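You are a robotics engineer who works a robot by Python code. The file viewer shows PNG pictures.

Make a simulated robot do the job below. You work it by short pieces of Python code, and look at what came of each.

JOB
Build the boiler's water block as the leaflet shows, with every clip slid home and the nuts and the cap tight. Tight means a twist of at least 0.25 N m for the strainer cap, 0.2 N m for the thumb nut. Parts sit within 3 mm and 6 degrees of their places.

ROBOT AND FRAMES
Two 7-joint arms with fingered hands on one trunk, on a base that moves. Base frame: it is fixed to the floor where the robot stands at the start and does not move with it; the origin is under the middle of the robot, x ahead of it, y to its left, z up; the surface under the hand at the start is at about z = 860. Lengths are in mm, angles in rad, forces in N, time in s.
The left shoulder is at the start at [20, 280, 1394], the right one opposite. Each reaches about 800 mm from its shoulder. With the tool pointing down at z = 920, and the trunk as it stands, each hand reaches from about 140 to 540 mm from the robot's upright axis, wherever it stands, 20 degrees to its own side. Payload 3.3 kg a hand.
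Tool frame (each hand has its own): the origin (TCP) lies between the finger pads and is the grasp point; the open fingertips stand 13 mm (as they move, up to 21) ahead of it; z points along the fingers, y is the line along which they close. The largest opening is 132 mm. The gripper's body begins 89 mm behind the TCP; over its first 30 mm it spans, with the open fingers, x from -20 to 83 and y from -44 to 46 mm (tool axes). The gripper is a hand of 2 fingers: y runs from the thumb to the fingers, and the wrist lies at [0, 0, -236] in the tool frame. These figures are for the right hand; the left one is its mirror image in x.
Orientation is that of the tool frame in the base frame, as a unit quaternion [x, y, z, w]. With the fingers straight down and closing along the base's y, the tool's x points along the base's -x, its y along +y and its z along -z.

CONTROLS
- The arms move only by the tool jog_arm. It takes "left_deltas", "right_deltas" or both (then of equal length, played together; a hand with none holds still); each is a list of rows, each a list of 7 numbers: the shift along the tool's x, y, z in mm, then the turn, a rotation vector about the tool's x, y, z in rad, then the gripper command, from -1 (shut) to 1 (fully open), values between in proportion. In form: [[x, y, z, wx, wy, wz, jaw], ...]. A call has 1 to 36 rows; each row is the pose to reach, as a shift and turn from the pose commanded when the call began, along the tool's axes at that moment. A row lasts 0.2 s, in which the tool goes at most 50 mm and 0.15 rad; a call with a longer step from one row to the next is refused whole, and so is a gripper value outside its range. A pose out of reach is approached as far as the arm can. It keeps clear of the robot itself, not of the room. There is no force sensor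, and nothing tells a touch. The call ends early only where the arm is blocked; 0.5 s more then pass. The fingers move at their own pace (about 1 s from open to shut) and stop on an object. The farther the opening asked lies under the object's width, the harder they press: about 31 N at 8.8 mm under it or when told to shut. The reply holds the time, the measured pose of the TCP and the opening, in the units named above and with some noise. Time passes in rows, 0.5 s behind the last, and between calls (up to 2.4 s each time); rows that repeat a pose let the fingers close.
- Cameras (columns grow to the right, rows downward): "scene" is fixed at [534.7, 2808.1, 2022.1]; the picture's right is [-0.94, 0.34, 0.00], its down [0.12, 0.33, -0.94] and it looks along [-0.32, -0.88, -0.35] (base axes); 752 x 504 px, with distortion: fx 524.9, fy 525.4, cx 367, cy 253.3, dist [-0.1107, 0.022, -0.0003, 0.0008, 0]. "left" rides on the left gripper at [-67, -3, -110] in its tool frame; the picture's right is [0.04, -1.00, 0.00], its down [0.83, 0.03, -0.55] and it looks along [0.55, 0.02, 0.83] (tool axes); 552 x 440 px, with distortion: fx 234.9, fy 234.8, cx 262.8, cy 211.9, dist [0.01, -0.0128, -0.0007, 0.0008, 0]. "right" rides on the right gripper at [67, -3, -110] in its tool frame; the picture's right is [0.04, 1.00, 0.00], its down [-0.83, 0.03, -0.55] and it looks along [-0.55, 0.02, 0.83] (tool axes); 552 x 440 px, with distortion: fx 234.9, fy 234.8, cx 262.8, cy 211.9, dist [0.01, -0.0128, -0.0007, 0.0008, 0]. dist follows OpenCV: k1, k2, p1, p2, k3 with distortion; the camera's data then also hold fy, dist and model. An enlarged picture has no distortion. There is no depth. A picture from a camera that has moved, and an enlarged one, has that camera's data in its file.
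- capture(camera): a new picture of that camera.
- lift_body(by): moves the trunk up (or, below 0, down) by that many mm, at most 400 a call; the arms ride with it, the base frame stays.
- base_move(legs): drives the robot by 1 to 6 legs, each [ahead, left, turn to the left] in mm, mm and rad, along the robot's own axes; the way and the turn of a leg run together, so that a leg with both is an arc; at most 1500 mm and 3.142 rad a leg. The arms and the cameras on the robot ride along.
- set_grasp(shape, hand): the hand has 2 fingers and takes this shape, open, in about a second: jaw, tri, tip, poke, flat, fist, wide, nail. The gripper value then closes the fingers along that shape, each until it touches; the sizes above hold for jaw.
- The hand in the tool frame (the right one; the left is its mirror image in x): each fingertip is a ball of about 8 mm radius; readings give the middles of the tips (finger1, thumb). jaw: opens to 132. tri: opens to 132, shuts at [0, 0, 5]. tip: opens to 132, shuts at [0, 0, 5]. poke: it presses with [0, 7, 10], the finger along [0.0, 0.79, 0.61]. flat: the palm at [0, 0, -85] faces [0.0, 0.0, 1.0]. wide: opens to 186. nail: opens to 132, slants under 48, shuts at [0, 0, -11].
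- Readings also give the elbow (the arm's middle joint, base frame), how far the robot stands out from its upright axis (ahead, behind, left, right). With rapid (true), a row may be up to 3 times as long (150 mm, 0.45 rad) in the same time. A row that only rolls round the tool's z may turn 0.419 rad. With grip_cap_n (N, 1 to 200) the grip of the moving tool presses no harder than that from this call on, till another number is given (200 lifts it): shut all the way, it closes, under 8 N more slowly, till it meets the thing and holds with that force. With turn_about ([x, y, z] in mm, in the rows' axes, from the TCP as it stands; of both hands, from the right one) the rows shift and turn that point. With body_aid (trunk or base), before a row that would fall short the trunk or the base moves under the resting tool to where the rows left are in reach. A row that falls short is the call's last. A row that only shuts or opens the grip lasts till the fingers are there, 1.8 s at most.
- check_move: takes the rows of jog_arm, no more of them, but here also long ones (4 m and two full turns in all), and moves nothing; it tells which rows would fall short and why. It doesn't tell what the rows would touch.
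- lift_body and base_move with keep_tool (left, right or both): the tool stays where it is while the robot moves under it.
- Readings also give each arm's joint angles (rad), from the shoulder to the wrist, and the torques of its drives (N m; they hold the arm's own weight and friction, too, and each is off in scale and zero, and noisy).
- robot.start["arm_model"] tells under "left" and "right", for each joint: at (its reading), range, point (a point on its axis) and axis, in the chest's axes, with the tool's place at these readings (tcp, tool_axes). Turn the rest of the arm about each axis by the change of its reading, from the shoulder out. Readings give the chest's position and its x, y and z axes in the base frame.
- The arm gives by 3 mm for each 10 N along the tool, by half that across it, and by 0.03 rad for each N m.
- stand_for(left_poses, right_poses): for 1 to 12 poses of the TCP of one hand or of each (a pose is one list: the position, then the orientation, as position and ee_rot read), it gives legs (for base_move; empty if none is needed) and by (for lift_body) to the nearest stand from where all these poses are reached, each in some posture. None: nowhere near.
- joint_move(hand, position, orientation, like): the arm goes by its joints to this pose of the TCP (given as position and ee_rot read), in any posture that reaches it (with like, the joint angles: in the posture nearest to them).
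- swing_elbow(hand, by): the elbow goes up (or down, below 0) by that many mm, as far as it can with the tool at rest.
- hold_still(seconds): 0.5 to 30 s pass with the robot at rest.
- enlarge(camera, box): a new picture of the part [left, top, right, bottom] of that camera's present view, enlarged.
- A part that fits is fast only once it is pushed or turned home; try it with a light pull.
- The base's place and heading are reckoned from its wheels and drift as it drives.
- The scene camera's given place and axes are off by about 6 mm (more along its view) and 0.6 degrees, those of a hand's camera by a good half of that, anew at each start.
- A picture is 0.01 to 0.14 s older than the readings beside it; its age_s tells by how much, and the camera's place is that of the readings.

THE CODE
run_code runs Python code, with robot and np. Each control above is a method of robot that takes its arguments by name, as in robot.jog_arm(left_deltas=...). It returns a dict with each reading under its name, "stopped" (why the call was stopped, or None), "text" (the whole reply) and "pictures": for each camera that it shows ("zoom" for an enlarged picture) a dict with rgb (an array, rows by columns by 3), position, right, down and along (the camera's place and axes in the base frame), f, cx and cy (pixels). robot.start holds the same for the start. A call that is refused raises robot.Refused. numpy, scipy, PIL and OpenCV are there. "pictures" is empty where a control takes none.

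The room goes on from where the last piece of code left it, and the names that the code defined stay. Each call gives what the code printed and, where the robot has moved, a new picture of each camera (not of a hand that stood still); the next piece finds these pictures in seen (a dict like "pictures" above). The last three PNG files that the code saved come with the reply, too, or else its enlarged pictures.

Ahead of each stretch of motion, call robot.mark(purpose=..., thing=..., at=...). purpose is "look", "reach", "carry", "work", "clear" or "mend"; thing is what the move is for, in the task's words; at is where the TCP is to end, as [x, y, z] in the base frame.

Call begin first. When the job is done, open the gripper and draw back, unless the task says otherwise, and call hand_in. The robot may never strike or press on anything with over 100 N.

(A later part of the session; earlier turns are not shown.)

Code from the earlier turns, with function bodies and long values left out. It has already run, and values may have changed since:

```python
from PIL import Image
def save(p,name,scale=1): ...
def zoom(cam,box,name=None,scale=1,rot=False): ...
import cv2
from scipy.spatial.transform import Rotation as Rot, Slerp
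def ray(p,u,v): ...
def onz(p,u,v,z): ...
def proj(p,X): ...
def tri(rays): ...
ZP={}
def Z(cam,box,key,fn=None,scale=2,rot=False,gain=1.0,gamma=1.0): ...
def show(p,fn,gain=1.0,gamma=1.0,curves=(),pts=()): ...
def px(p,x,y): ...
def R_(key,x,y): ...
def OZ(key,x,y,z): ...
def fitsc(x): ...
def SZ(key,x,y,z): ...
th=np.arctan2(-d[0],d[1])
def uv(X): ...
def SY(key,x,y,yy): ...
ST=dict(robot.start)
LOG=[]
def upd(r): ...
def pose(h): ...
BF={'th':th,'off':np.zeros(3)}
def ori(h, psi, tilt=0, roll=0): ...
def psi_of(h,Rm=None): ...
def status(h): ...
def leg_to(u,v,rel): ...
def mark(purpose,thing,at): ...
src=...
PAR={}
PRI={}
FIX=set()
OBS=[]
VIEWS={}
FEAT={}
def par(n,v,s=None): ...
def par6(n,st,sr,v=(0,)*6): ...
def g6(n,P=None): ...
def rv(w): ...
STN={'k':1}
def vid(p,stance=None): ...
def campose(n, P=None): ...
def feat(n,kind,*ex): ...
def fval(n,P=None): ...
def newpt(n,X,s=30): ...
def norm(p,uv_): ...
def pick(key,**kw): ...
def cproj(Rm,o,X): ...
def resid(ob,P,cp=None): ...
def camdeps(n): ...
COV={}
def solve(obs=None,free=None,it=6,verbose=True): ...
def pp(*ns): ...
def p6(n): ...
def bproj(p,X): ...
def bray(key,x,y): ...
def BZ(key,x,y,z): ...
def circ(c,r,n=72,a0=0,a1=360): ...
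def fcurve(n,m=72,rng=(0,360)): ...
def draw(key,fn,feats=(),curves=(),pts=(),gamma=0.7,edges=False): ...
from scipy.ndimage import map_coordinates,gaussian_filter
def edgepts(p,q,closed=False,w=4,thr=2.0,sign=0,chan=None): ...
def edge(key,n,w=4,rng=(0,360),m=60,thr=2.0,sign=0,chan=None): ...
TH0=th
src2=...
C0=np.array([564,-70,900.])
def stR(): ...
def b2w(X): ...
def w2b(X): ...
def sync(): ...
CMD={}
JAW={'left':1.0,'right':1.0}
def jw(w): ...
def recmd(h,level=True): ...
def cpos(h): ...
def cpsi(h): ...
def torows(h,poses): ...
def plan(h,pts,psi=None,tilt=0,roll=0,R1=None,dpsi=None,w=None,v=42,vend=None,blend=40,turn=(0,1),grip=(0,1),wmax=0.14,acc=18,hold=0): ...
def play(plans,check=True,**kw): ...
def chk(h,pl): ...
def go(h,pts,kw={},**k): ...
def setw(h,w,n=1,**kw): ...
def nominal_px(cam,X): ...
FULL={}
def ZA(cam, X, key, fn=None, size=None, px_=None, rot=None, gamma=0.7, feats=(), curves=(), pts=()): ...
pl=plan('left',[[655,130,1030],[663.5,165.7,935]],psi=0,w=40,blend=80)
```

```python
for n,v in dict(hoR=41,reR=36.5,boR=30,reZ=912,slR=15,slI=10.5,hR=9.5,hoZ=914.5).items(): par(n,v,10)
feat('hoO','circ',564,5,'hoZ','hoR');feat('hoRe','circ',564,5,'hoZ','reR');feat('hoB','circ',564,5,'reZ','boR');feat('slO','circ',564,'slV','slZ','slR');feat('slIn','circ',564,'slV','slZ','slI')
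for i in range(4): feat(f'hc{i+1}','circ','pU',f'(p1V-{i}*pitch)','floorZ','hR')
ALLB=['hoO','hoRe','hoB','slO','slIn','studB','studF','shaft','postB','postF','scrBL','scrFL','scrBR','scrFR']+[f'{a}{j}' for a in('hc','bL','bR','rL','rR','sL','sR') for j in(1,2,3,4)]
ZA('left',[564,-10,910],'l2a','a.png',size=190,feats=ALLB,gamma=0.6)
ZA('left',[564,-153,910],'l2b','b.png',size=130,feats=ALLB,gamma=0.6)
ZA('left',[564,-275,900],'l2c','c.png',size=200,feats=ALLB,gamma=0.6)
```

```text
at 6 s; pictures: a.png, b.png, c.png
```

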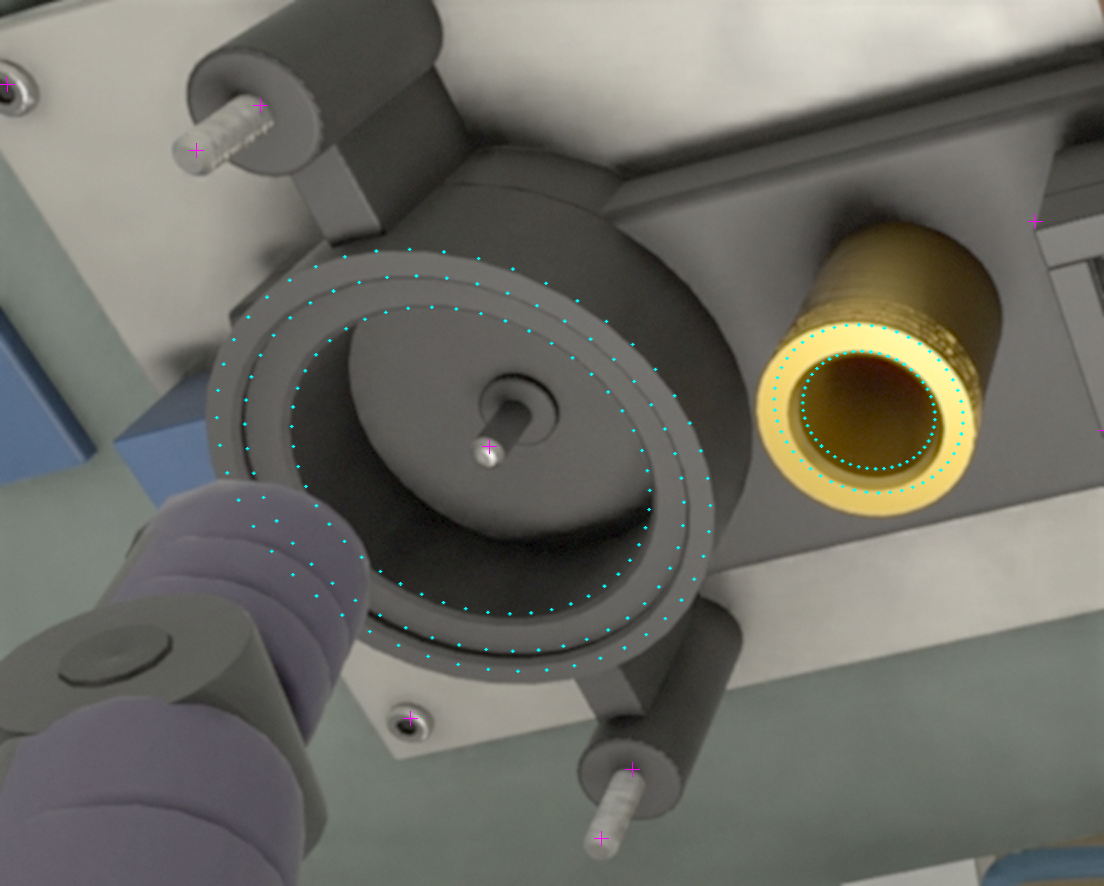

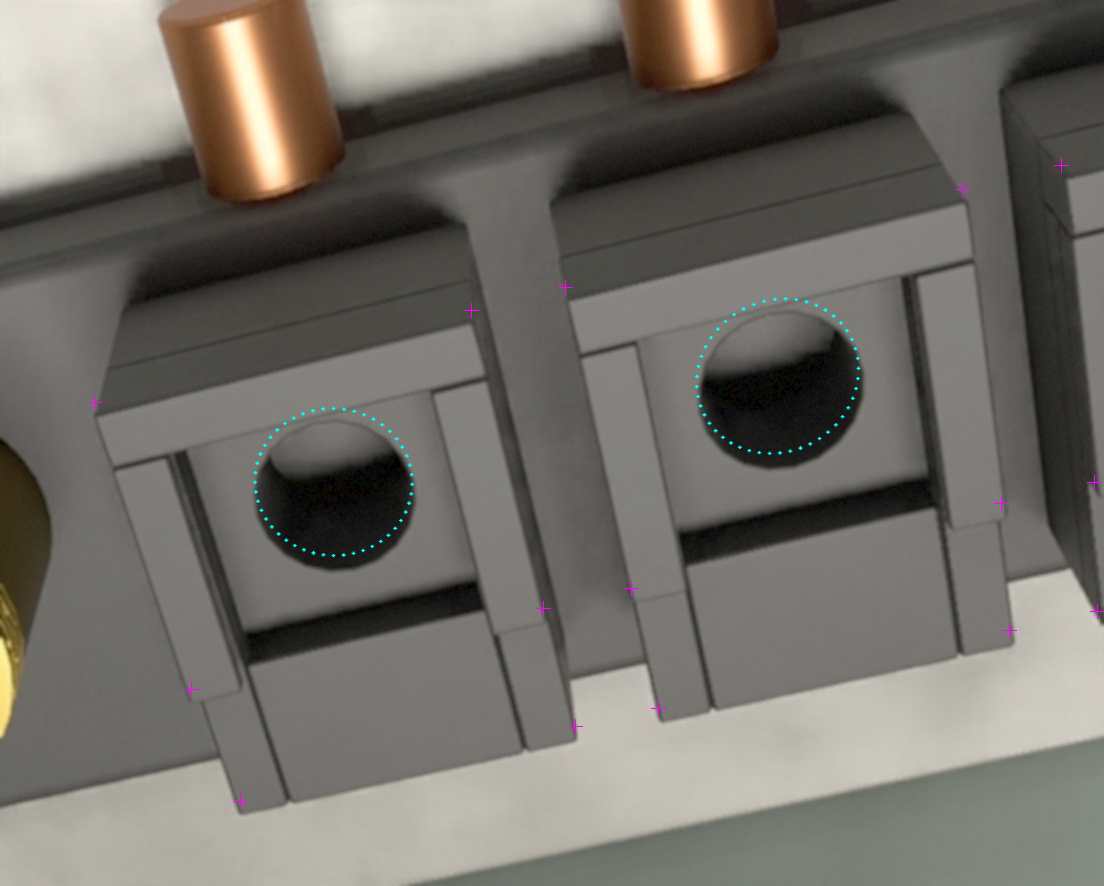

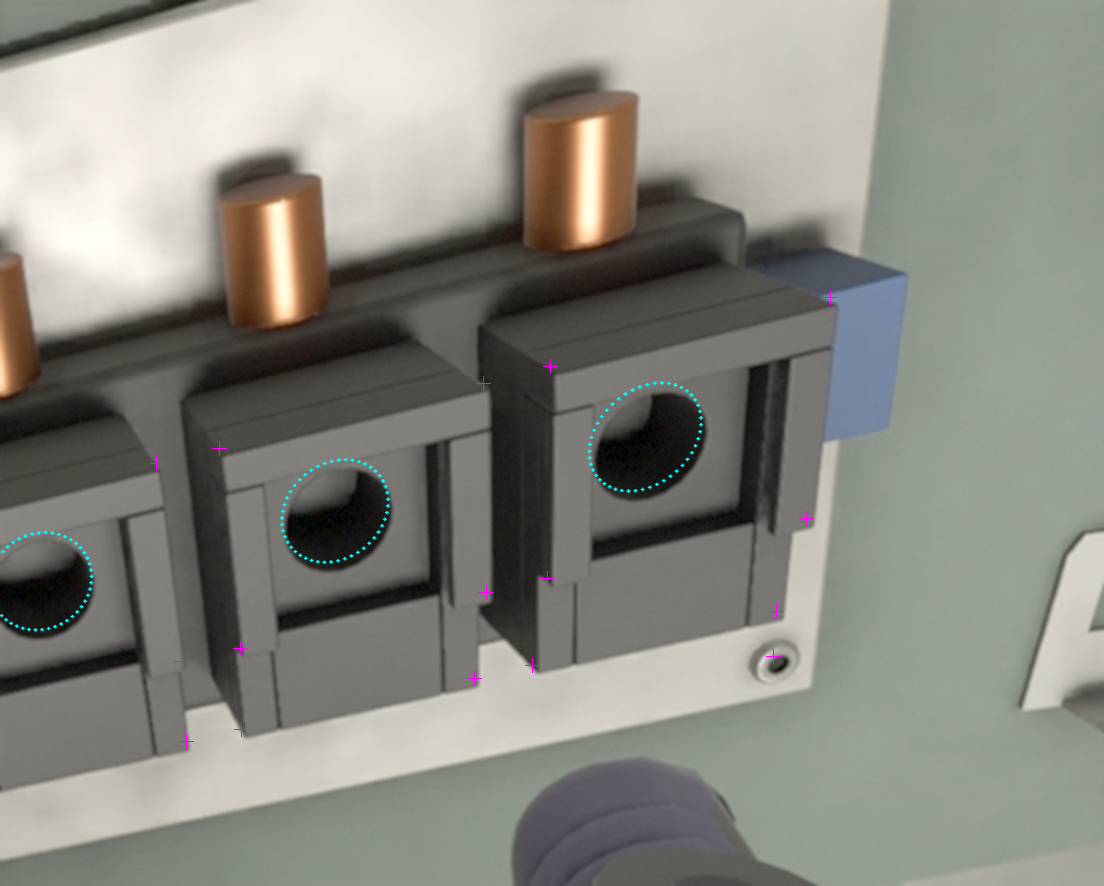

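```python
pick('l2a',scrFL=(408,725),studB=(191,155),studF=(599,845),shaft=(487,452),sleeve=(867,419),postB=(256,113),postF=(630,777),cFL=(399,759))
pick('l2b',bL1=(95,416),bR1=(472,323),rL1=(193,702),rR1=(546,621),sL1=(242,814),sR1=(577,739),bL2=(568,301),bR2=(963,202),rL2=(635,601),rR2=(1003,518),sL2=(661,722),sR2=(1014,644))
pick('l2c',bL4=(555,374),bR4=(836,306),rL4=(552,586),rR4=(813,526),sL4=(537,673),sR4=(782,618),scrFR=(778,662),cFR=(811,687),bL3=(222,456),bR3=(489,391),sL3=(245,738),sR3=(479,686))
par('slR',17.3,5);par('slI',11.8,5);par('hoR',42,5);par('reR',37,5)
solve()
for k in('l1a','l2a'):
    for n in('hoO','hoB','slO'): edge(k,n,w=3,rng=(0,360) if (k=='l1a' or n=='slO') else (-200,80))
for n in('hoO','hoB','slO'): edge('r0b',n,w=3)
for k,l in(('l2b',(1,2)),('l1c',(1,2,3,4)),('r0a',(2,3,4))):
    for j in l: edge(k,f'hc{j}',w=3,rng=(90,270) if k[0]=='l' else (0,360))
solve()
pp(*'hoR boR reZ hoZ slR slZ hR floorZ railZ shelfZ p1V pitch slV'.split())
for n in('camright','camleft','st1'):p6(n)
ZA('left',[640,190,875],'l2d','a.png',size=230,pts=[fval('imp'),fval('trayscr')])
ZA('right',[545,-600,875],'r2a','b.png',size=260,feats=['mhB','mhF','mtop'])
ZA('right',[600,-420,875],'r2b','c.png',size=330,feats=ALLB+['sensor','rackscr'])
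ZA('right',[685,-490,900],'r2c',size=260)
ZA('right',[943,-594,860],'r2d',size=100)
ZA('right',[470,-419,860],'r2e',size=80)
ZA('right',[577,-473,860],'r2f',size=80)
ZA('right',[564,-260,910],'r2g',size=130)
ZA('left',[732,32,870],'l2e',size=80);
```

```text
obs 123 median rms 0.38 worst [('r1b', 'rR1', 1.6), ('l1c', 'sL4', 1.4), ('r1a', 'rR4', 1.3), ('l1c', 'bL4', 1.3), ('r0b', 'shaft', 1.2)]
obs 141 median rms 0.5 worst [('r1b', 'rR1', 1.5), ('r1a', 'rR4', 1.4), ('r0b', 'slO', 1.3), ('l1c', 'sL4', 1.3), ('r0b', 'shaft', 1.2)]
hoR=41.85(0.11)  boR=30.48(0.09)  reZ=911.81(1.84)  hoZ=916.63(1.84)  slR=17.07(0.06)  slZ=929.17(1.82)  hR=9.43(0.04)  floorZ=909.04(1.84)  railZ=922.27(1.83)  shelfZ=915.68(1.84)  p1V=-125.70(0.35)  pitch=53.87(0.14)  slV=-69.75(0.21)
camright [ 3.24 -1.62  1.  ] mrad [-5.93 -1.6   3.1 ] +- [1.9  1.85 1.75 2.17 2.09 2.28]
camleft [ 2.64 -0.95 -1.29] mrad [ 4.42  2.87 -2.3 ] +- [1.8  1.78 1.72 2.01 2.28 2.74]
st1 [ 2.71 -1.55 -0.  ] mrad [ 0.04  0.09 -9.72] +- [1.9  1.87 0.01 0.92 0.95 2.95]
at 6 s; pictures: a.png, b.png, c.png
```

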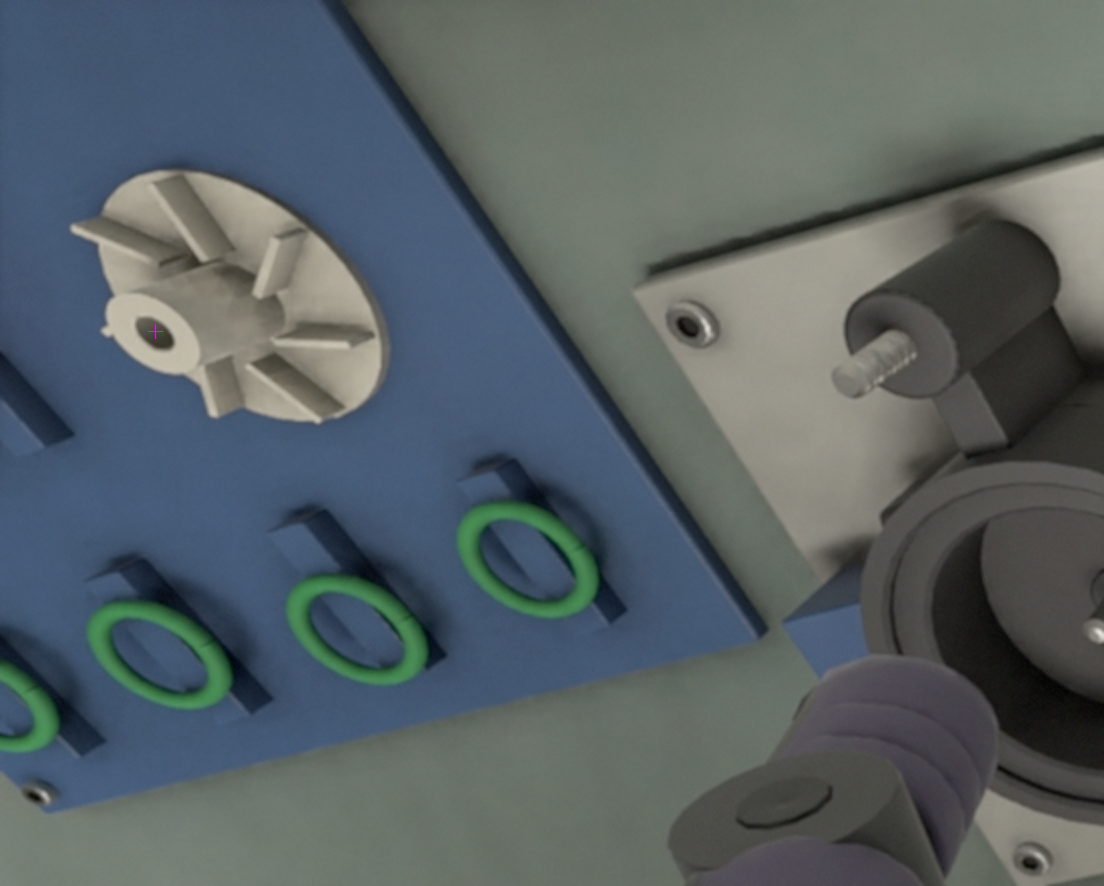

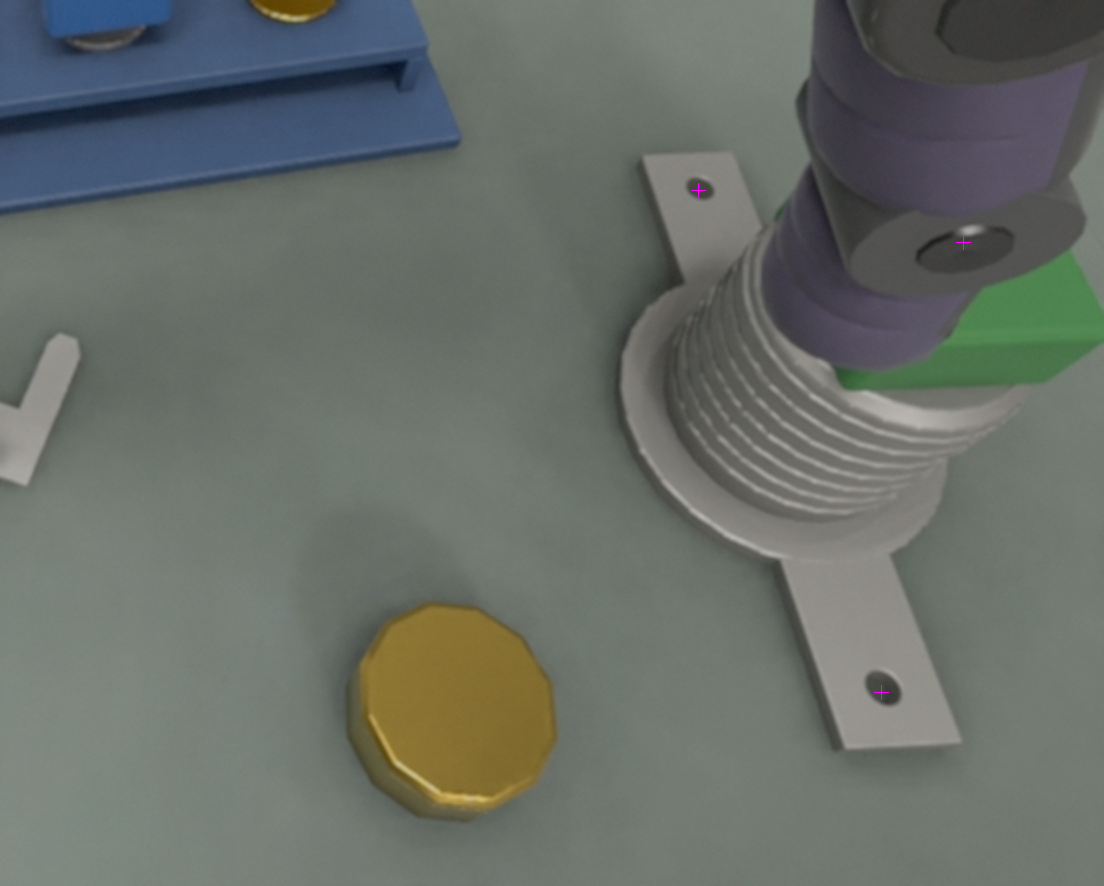

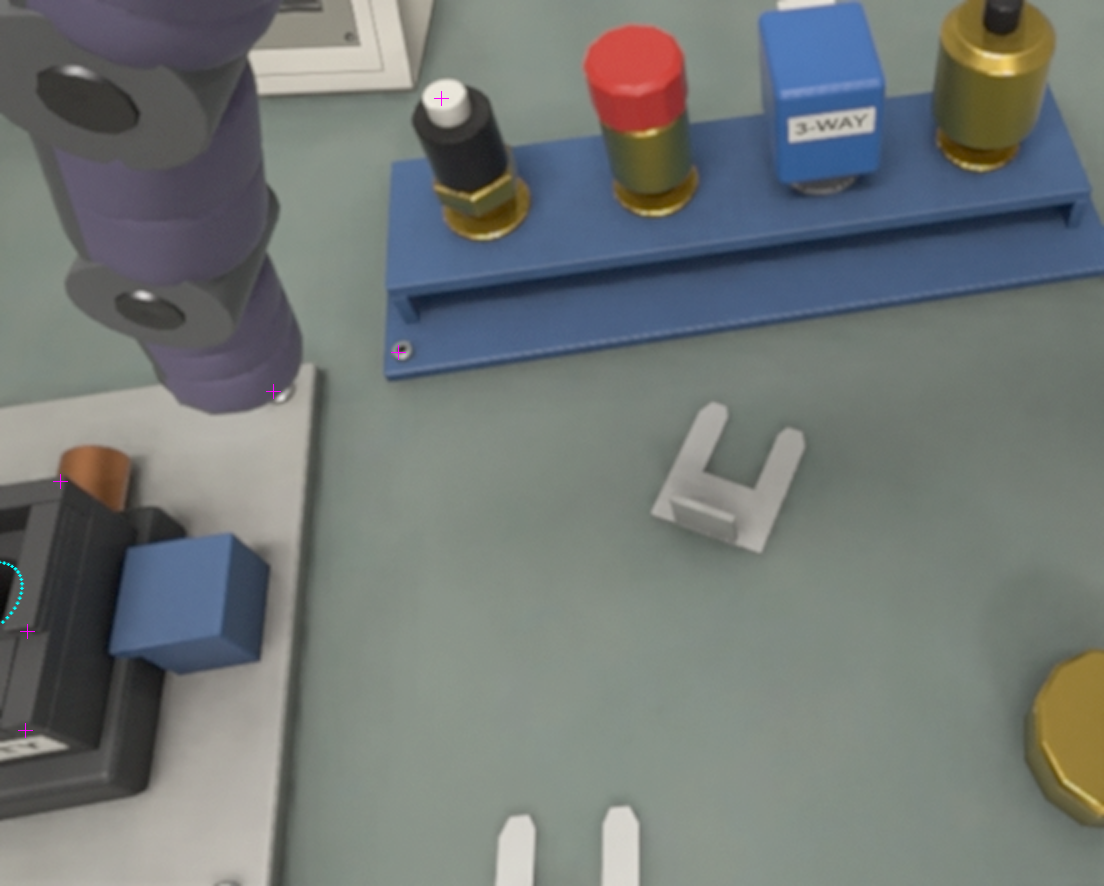

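```python
pick('l2d',imp=(155,333),scrBL=(688,324),scrFL=(1030,860),studB=(847,381),cBL=(634,289))
pick('r2a',mhB=(700,187),mhF=(883,687))
pick('r2b',sensor=(445,96),rackscr=(402,349),bR4=(63,478),sR4=(28,729),cBR=(316,365))
solve(); print(fval('imp'))
I=fval('imp')
mark('reach','impeller',[I[0],I[1],925])
go('left',[[655,130,1010],[I[0],I[1],925]],psi=0,w=36,blend=80)
ZA('left',[I[0],I[1],895],'l3a','a.png',size=130,pts=[I])
ZA('scene',[650,166,960],'s3a','b.png',size=420)
```

```text
obs 153 median rms 0.5 worst [('r1b', 'rR1', 1.6), ('r1a', 'rR4', 1.4), ('l1c', 'sL4', 1.3), ('r0b', 'slO', 1.3), ('r0b', 'shaft', 1.2)]
[662.92 165.05 887.1 ]
left uvz [662.02 166.24 927.42] psi 359.84 lean(mrad) [0. 0.] w 36.2 tips [[-0.2, 25.6, 5.5], [0.7, -27.8, 5.5]]
   q [1.897, 0.817, -2.18, 2.077, -1.14, 0.009, -1.737] tau [11.18, -1.53, 4.42, 0.59, -0.14, -0.01, 0.04] elbow [ 595.  342. 1319.] chest z 1265.2 t 9.8
   meas-cmd [-0.9   1.19  2.42] rot mrad [-0.    0.   -2.86] rows 12
at 10 s; pictures: scene, left, a.png, b.png
```

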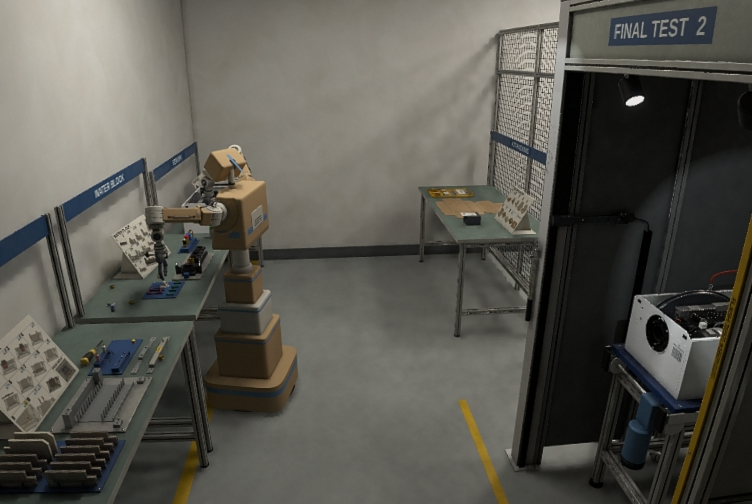

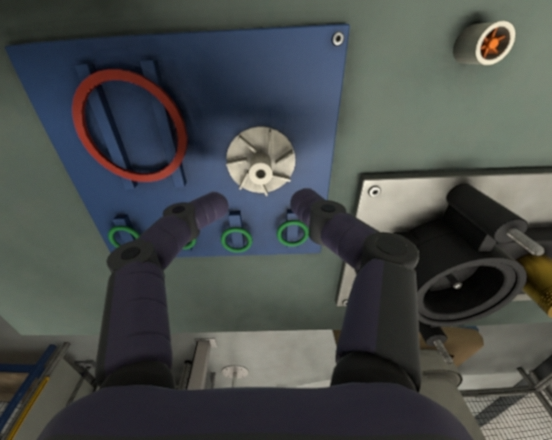

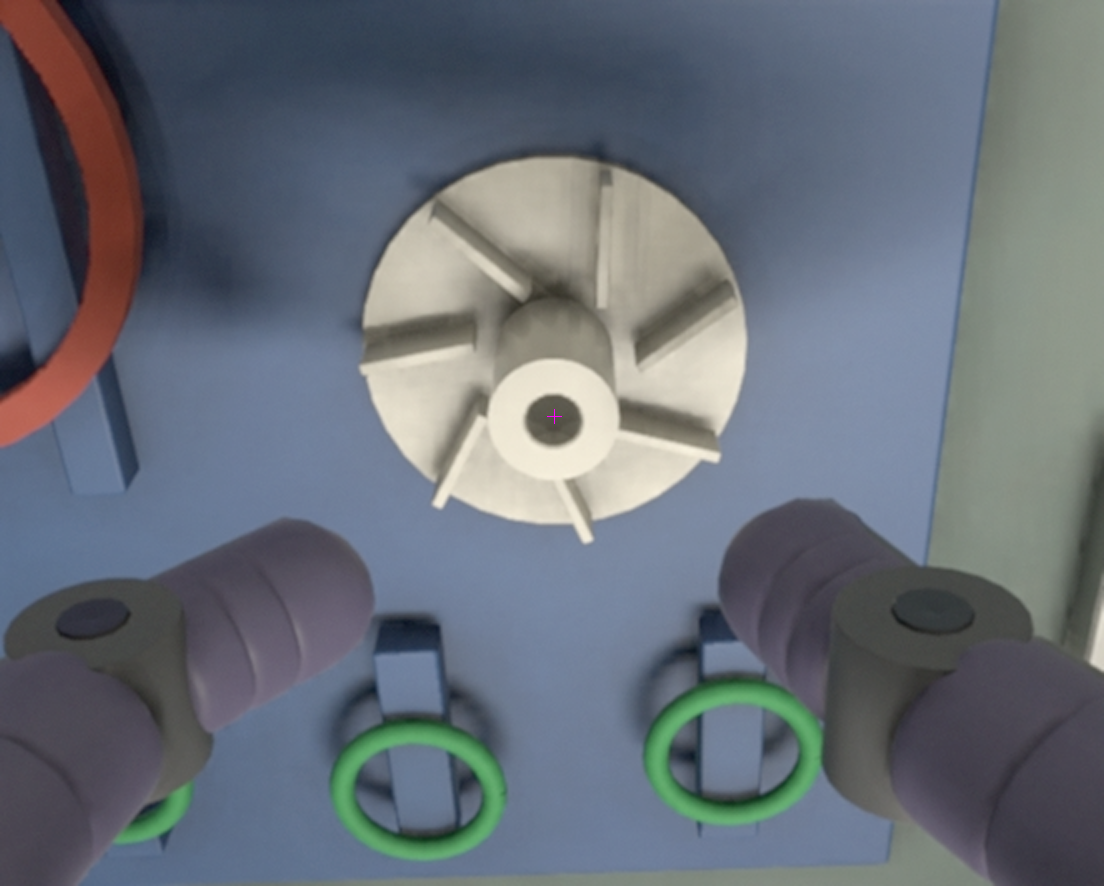

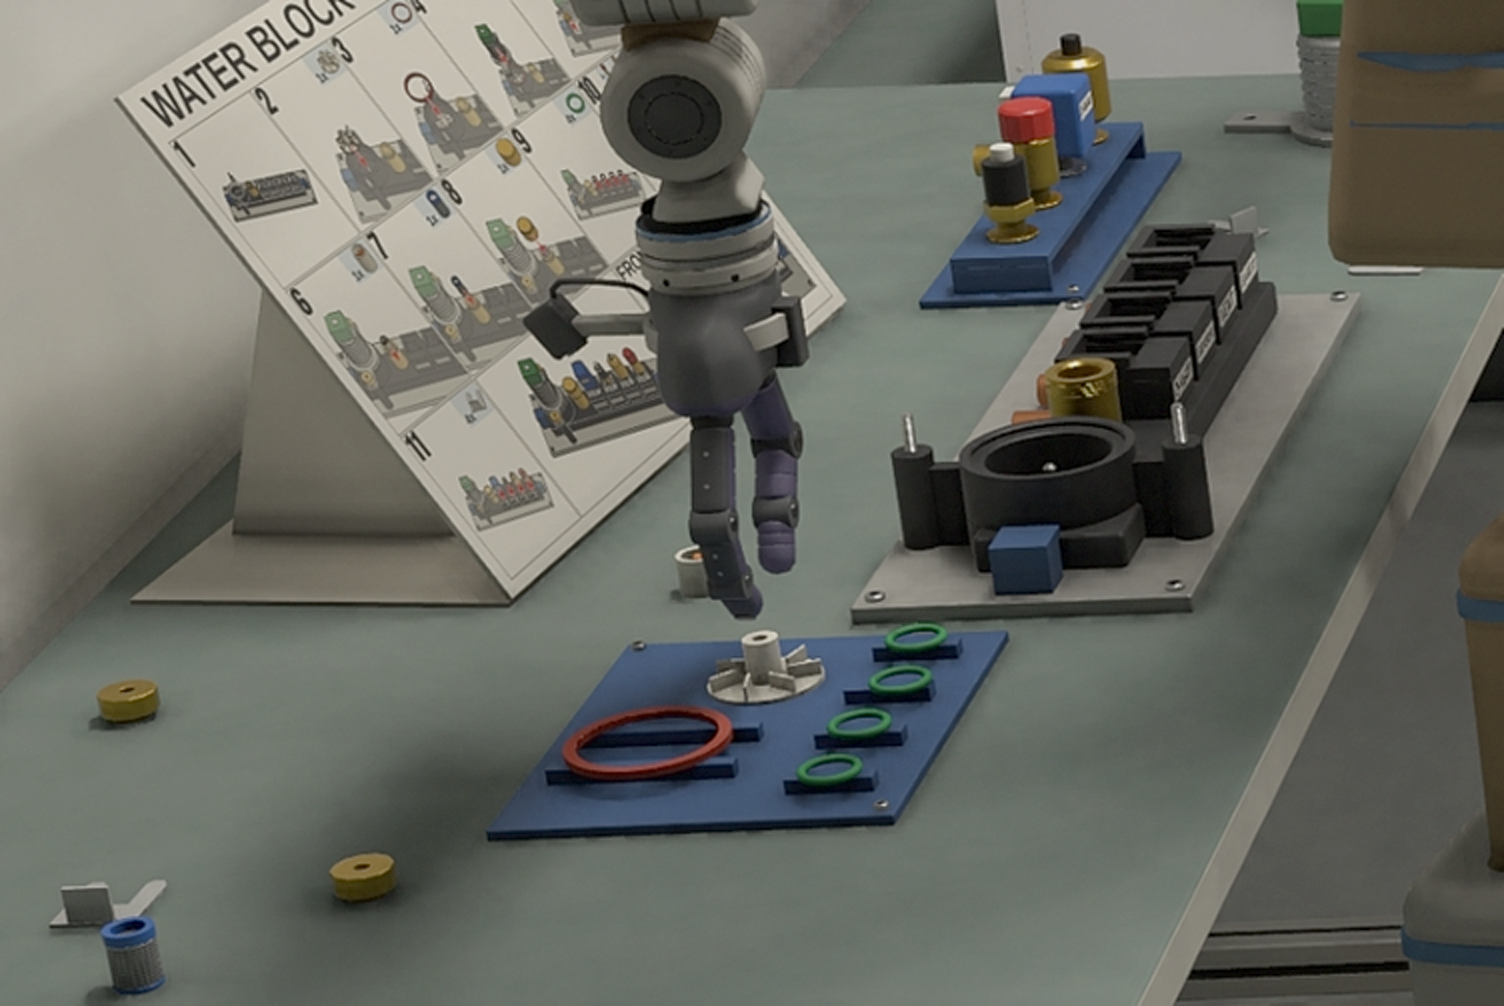

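```python
src3=r'''
_resid0=resid
def toolcam(v,P=None):
    # true camera pose in the tool frame
    V_=VIEWS[v]; cam=V_['cam']; e=g6('cam'+cam,P); Rn,on=MOUNT[cam]
    return Rn@rv(e[3:]),on+Rn@e[:3]
def resid(ob,P,cp=None):
    if FEAT[ob['f']][0]=='tip':
        Rm,o=toolcam(ob['v'],P); f=fval(ob['f'],P); c=(f[:3]-o)@Rm; d=np.c_[ob['xy'],np.ones(len(ob['xy']))]; d/=np.linalg.norm(d,axis=1)[:,None]
        D=np.linalg.norm(c); return (np.arccos(d@c/D)-np.arcsin(f[3]/D))/ob['s']
    return _resid0(ob,P,cp)
def tipobs(key,i,pts):
    p=ZP[key];v=vid(p);n=f'tip{i}{v}';t=VIEWS[v]['tips'][i]
    for a,x in zip('xyz',t): par(n+'_'+a,x,0.5)
    feat(n,'tip',n+'_x',n+'_y',n+'_z','tipR')
    OBS[:]=[o for o in OBS if not(o['key']==key and o['f']==n)]
    OBS.append(dict(key=key,v=v,f=n,xy=norm(p,[px(p,*a) for a in pts]),s=1.0/p['f']))
def tool2b(v,X):
    Rm,o=campose(v);Rt,ot=toolcam(v);return (np.atleast_2d(X)-ot)@Rt@Rm.T+o
def b2tool(v,X):
    Rm,o=campose(v);Rt,ot=toolcam(v);return (np.atleast_2d(X)-o)@Rm@Rt.T+ot
def newcirc(n,c,r,sr=10,sz=30):
    for a,x in zip('uvz',c): par(n+'_'+a,x,sz if a=='z' else 30)
    par(n+'_r',r,sr); feat(n,'circ',n+'_u',n+'_v',n+'_z',n+'_r')
'''
exec(src3)
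MOUNT={}
for cam in('left','right'):
    L=[(Rot.from_quat(v['q']).inv()*Rot.from_matrix(v['R']),Rot.from_quat(v['q']).inv().apply(v['o']-v['tcp'])) for v in VIEWS.values() if v['cam']==cam and 'q' in v]
    print(cam,[np.round(a[0].as_rotvec(),4).tolist() for a in L],[a[1] for a in L])
    MOUNT[cam]=(Rot.concatenate([a[0] for a in L]).mean().as_matrix(),np.mean([a[1] for a in L],0))
par('tipR',8.3,0.5)
tipobs('l3a',0,[(300,518),(325,526),(350,542),(369,570),(375,597),(366,629)])
tipobs('l3a',1,[(730,617),(720,582),(727,548),(748,517),(775,502),(805,498)])
for n,v in dict(hubR=7.5,hubI=3.3,discR=24,discZ=867).items(): par(n,v,10)
feat('hubO','circ','imp_u','imp_v','imp_z','hubR');feat('hubIn','circ','imp_u','imp_v','imp_z','hubI');feat('disc','circ','imp_u','imp_v','discZ','discR')
pick('l3a',imp=(553,419))
solve()
ZA('left',[580,20,900],'l3b','b.png',size=200,feats=ALLB)
ZA('left',[690,250,875],'l3c','c.png',size=130)
ZA('left',[735,70,870],'l3d',size=160)
for k in('l3a','l2d','l1b'):
    for n in('hubO','hubIn','disc'): print(k,n,edge(k,n,w=5 if n!='hubIn' else 3))
solve();solve()
pp('hubR','hubI','discR','discZ','imp_u','imp_v','imp_z','tipR');p6('camleft')
draw('l3a','a.png',feats=['hubO','hubIn','disc'],edges=False)
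```

```text
left [[-0.4654, 0.4454, -1.4815], [-0.4663, 0.4454, -1.4816], [-0.4674, 0.4483, -1.4826]] [array([ -65.7 ,   -2.55, -109.13]), array([ -65.24,   -2.63, -110.16]), array([ -65.74,   -2.18, -108.  ])]
right [[-0.4654, -0.4466, 1.4777], [-0.4682, -0.4464, 1.4826]] [array([  67.51,   -1.81, -110.04]), array([  66.3 ,   -3.03, -109.47])]
obs 156 median rms 0.5 worst [('r1b', 'rR1', 1.6), ('r1a', 'rR4', 1.4), ('l1c', 'sL4', 1.3), ('r0b', 'slO', 1.3), ('r0b', 'shaft', 1.2)]
l3a hubO 60
l3a hubIn 60
l3a disc 16
l2d hubO 58
l2d hubIn 60
l2d disc 22
l1b hubO 55
l1b hubIn 60
l1b disc 39
obs 165 median rms 0.53 worst [('l3a', 'disc', 2.2), ('l1b', 'disc', 1.9), ('r1b', 'rR1', 1.6), ('r1a', 'rR4', 1.4), ('l1c', 'sL4', 1.4)]
obs 165 median rms 0.53 worst [('l3a', 'disc', 2.2), ('l1b', 'disc', 1.9), ('r1b', 'rR1', 1.6), ('r1a', 'rR4', 1.4), ('l1c', 'sL4', 1.4)]
hubR=8.07(0.04)  hubI=3.37(0.04)  discR=25.37(0.11)  discZ=866.22(1.73)  imp_u=662.91(0.21)  imp_v=165.18(0.37)  imp_z=886.70(1.70)  tipR=8.02(0.18)
camleft [ 2.81 -1.2  -1.64] mrad [ 5.03  4.83 -2.73] +- [1.73 1.67 1.66 1.77 1.83 1.97]
at 10 s; pictures: b.png, c.png, a.png
```

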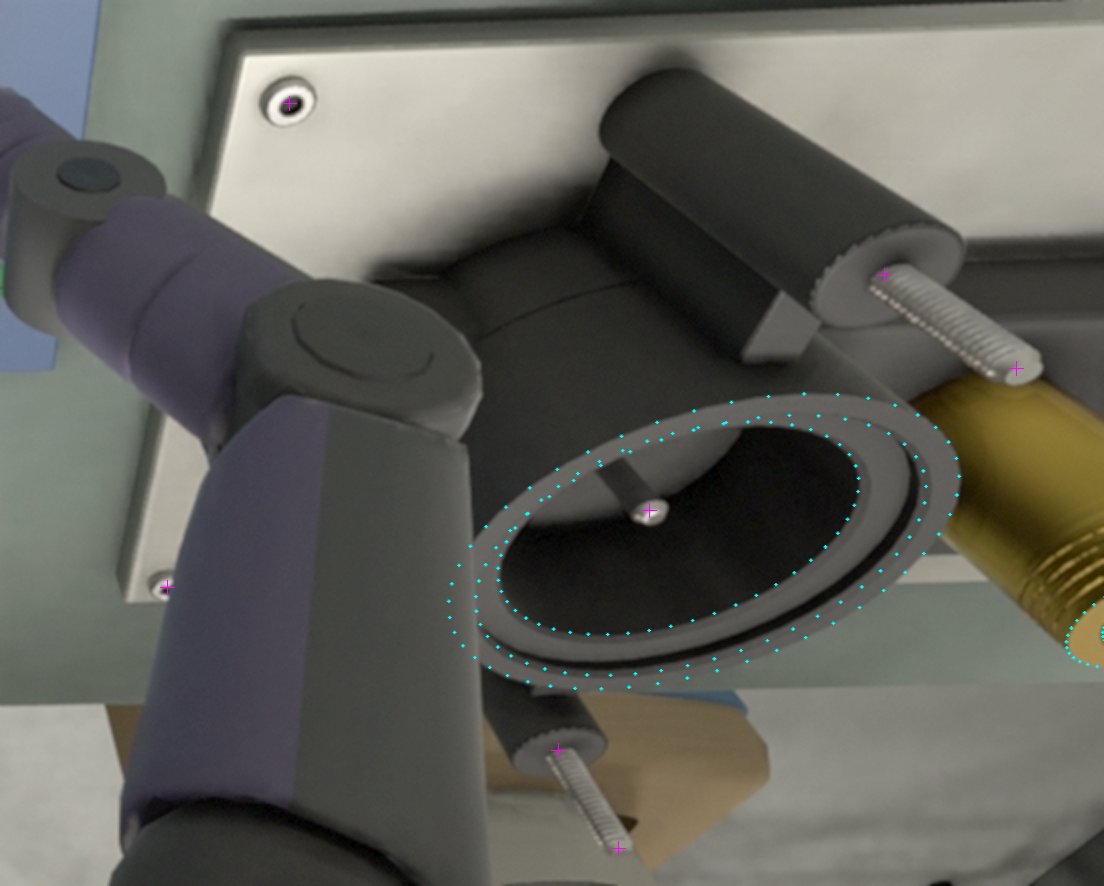

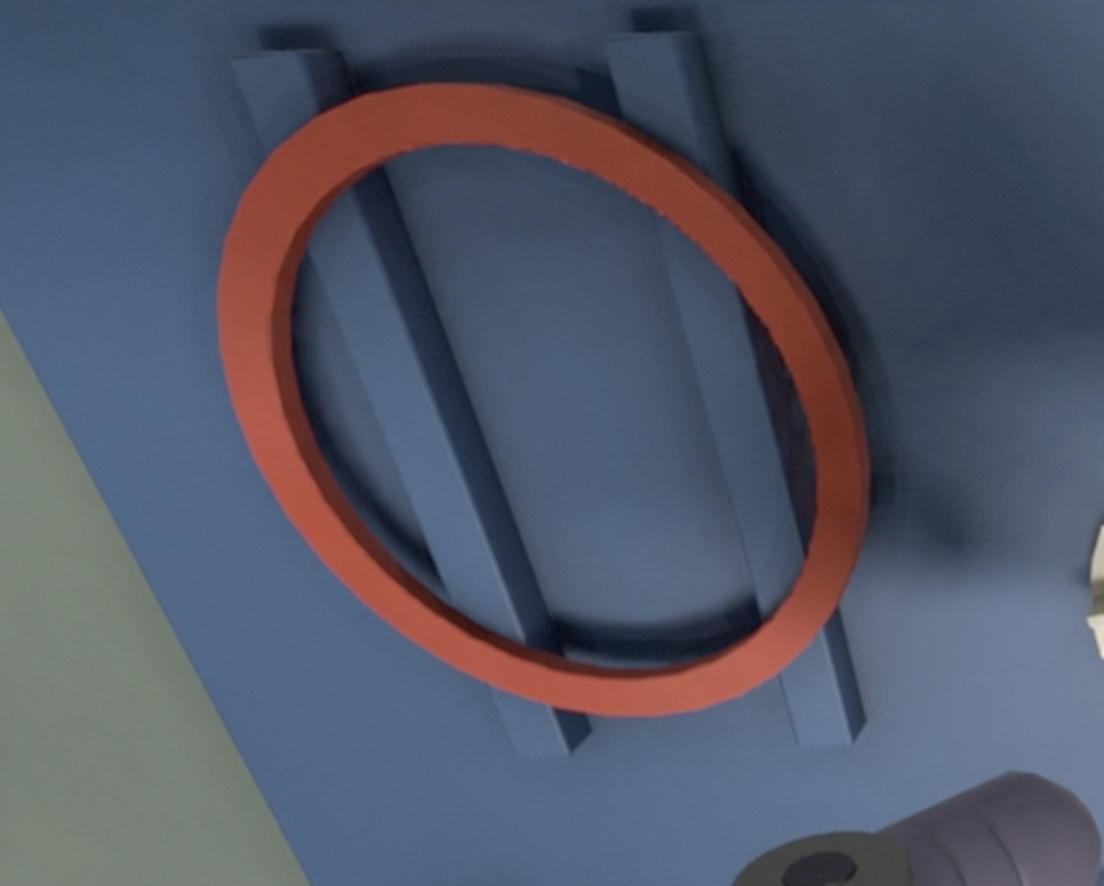

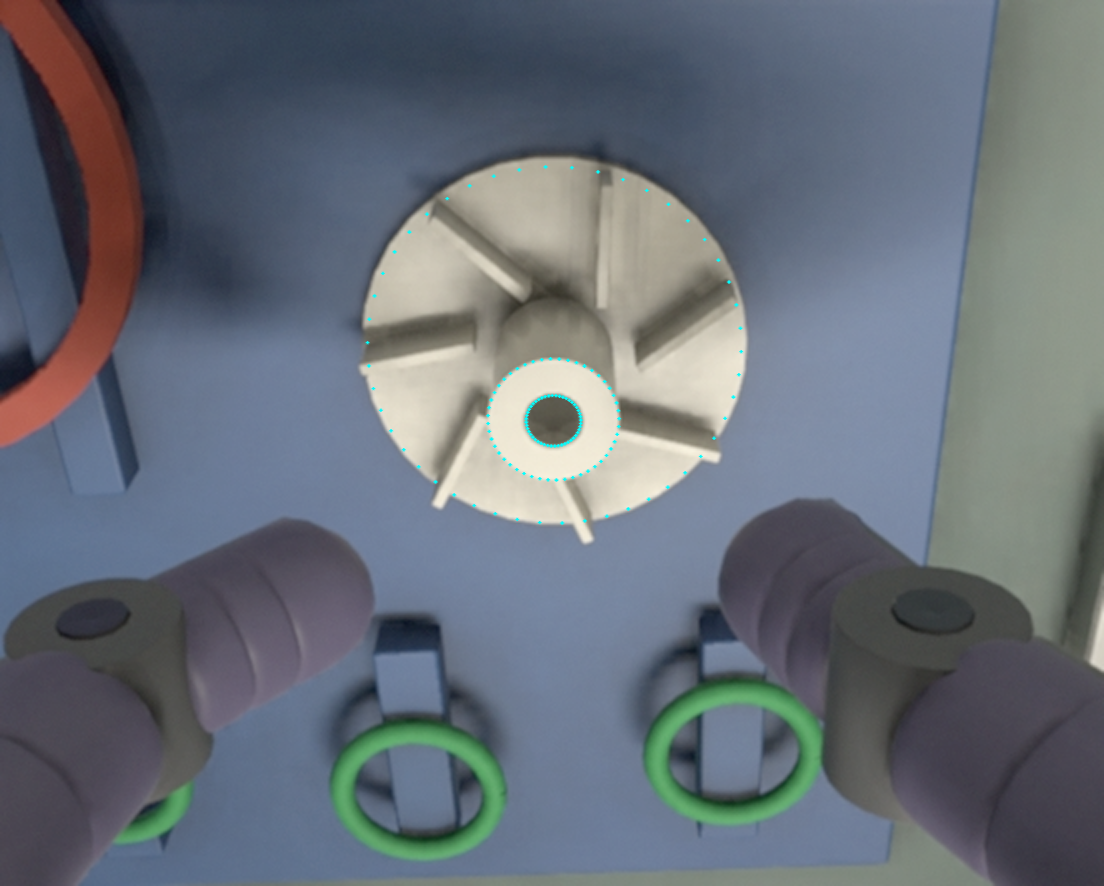

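```python
s_=open('ba.py').read()
i0=s_.index('def solve(');i1=s_.index('def pp(')
sv=s_[i0:i1].replace("            for n in c:\n                if n:","            for n in c:\n                if n and FEAT[o['f']][0]!='tip':").replace("for n in FEAT[o['f']][2]:\n                if n in ix:","for n in FEAT[o['f']][2]+(camdeps(o['v'])[:6] if FEAT[o['f']][0]=='tip' else []):\n                if n in ix:")
exec(sv)
MOUNT['left']=(MOUNT['left'][0],np.array([-66.7,-2.6,-109.8]));MOUNT['right']=(MOUNT['right'][0],np.array([66.7,-2.6,-109.8]))
print(MOUNT['left'][0].T,MOUNT['right'][0].T)
PAR['discR']=26;PAR['discZ']=865
edge('l3a','disc',w=4);edge('l2d','disc',w=4,rng=(-150,20));OBS[:]=[o for o in OBS if not(o['key']=='l1b' and o['f']=='disc')]
pick('l3b',scrBL=(290,103),studB=(1021,370),studF=(619,848),shaft=(650,511),postB=(888,275),postF=(559,751),cBL=(244,56))
for n in('hoO','hoB'): edge('l3b',n,w=3,rng=(-170,-10) if n=='hoB' else (-200,20))
solve()
c=BZ('l3c',535,400,873);print(c)
newcirc('sealO',c,36);feat('sealI','circ','sealO_u','sealO_v','sealO_z','sealIr');par('sealIr',30,5)
print([BZ('l3c',*a,873) for a in[(460,84),(218,310),(640,717),(868,480),(460,146),(818,470)]])
print('rings',[BZ('l3a',*a,872) for a in[(419,790),(331,790),(507,790),(733,752),(643,752),(823,752),(358,790),(482,790)]])
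p6('camleft');p6('camright');p6('st1');pp('imp_u','imp_v','imp_z','discZ','discR','tipR','hoZ','shaftZ','plZ')
v=vid(ZP['l3a']);print('tcp by camera',tool2b(v,[0,0,0]),'reading',w2b(ST['left_position']),'cmd',cpos('left'))
for v in VIEWS:
    if VIEWS[v]['cam']!='scene': p6(v)
# shaft foot
for k,a in(('l2a',(520,409)),('r0b',(419,443)),('l1a',(519,434))):
    o,d=bray(k,*a); t=((np.array([564,5])-o[:2])@d[:2])/(d[:2]@d[:2]); print(k,o+t*d)
```

```text
[[ 0.04 -1.    0.  ]
 [ 0.83  0.03 -0.55]
 [ 0.55  0.02  0.83]] [[ 0.04  1.   -0.  ]
 [-0.83  0.04 -0.55]
 [-0.55  0.02  0.83]]
obs 173 median rms 0.52 worst [('r1b', 'rR1', 1.6), ('r1a', 'rR4', 1.4), ('l1c', 'sL4', 1.4), ('r0b', 'studB', 1.3), ('r0b', 'slO', 1.3)]
[694.82 252.54 873.  ]
[array([726.81, 249.05, 873.  ]), array([706.05, 285.28, 873.  ]), array([653.23, 253.02, 873.  ]), array([683.89, 215.1 , 873.  ]), array([721.18, 251.25, 873.  ]), array([685.34, 220.94, 873.  ])]
rings [array([591.97, 190.07, 872.  ]), array([592.54, 204.3 , 872.  ]), array([591.41, 175.85, 872.  ]), array([597.81, 139.54, 872.  ]), array([598.37, 153.8 , 872.  ]), array([597.24, 125.27, 872.  ]), array([592.37, 199.93, 872.  ]), array([591.57, 179.89, 872.  ])]
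camleft [ 3.   -2.79 -2.79] mrad [ 3.94  2.98 -2.21] +- [0.43 0.45 1.36 1.61 1.6  1.74]
camright [ 3.14 -0.31  1.56] mrad [-6.59 -1.44  3.36] +- [0.96 1.45 1.02 2.05 1.78 1.78]
st1 [ 0.72 -0.8   0.  ] mrad [-0.14  0.08 -9.92] +- [0.78 0.49 0.01 0.81 0.92 1.59]
imp_u=662.84(0.16)  imp_v=165.13(0.27)  imp_z=887.59(1.24)  discZ=866.15(1.24)  discR=25.98(0.07)  tipR=8.36(0.20)  hoZ=916.93(1.21)  shaftZ=906.12(1.24)  plZ=866.81(1.25)
tcp by camera [[659.05 166.9  925.5 ]] reading [660.16 166.72 927.36] cmd [661.06 165.53 924.94]
v0 [ 0.01  0.01 -0.04] mrad [-0.32 -2.15 -0.54] +- [0.4  0.4  0.37 1.58 1.69 1.74]
v2 [ 0.05 -0.14  0.02] mrad [-0.27  0.61 -0.16] +- [0.36 0.36 0.34 1.42 1.47 1.42]
v3 [-0.19 -0.05  0.79] mrad [ 0.26  0.27 -0.59] +- [0.33 0.31 0.3  1.34 1.35 1.17]
v4 [ 0.15  0.15 -0.6 ] mrad [ 0.22 -0.48  0.53] +- [0.3  0.28 0.26 1.34 1.35 1.17]
v5 [-0.02  0.2  -0.02] mrad [ 0.99  0.21 -0.02] +- [0.36 0.36 0.34 1.64 1.71 1.51]
v6 [ 0.   -0.16 -0.18] mrad [-0.37 -0.29  0.86] +- [0.37 0.36 0.35 1.62 1.42 1.26]
l2a [563.95   4.96 889.26]
r0b [563.99   5.01 889.69]
l1a [563.93   4.95 889.21]
at 10 s; pictures: none, as the robot has not moved
```

```python
def cam_tcp(h):
    p=nominal_px(h,None); FULL[h]=((ST['t'],len(LOG)),p); v=vid(p); X=tool2b(v,[0,0,0])[0]
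    print(h,'tcp by camera',X,' -cmd',X-cpos(h),' reading-cam',w2b(ST[h+'_position'])-X); return X
mark('reach','impeller',[662.8,165.7,889.8])
go('left',[[662.85+1.4,165.7-1.3,889.8-0.3]],w=28,v=15,acc=6)
cam_tcp('left')
ZA('left',[663,165,880],'l4a','a.png',size=90,feats=['hubO','hubIn','disc'])
```

```text
left uvz [661.68 165.38 890.46] psi 359.84 lean(mrad) [-1.98 -0.27] w 27.3 tips [[-0.1, 21.5, 5.4], [0.0, -22.5, 5.2]]
   q [1.782, 0.799, -2.175, 2.007, -1.094, -0.063, -1.782] tau [10.77, -0.74, 4.57, 0.5, 0.0, -0.1, -0.07] elbow [ 603.  335. 1291.] chest z 1262.7 t 11.2
   meas-cmd [-2.57  0.98  0.96] rot mrad [-0.28  1.98 -2.86] rows 5
left tcp by camera [662.39 166.69 889.87]  -cmd [-1.86  2.29  0.37]  reading-cam [-0.71 -1.31  0.59]
at 11 s; pictures: scene, left, a.png
```

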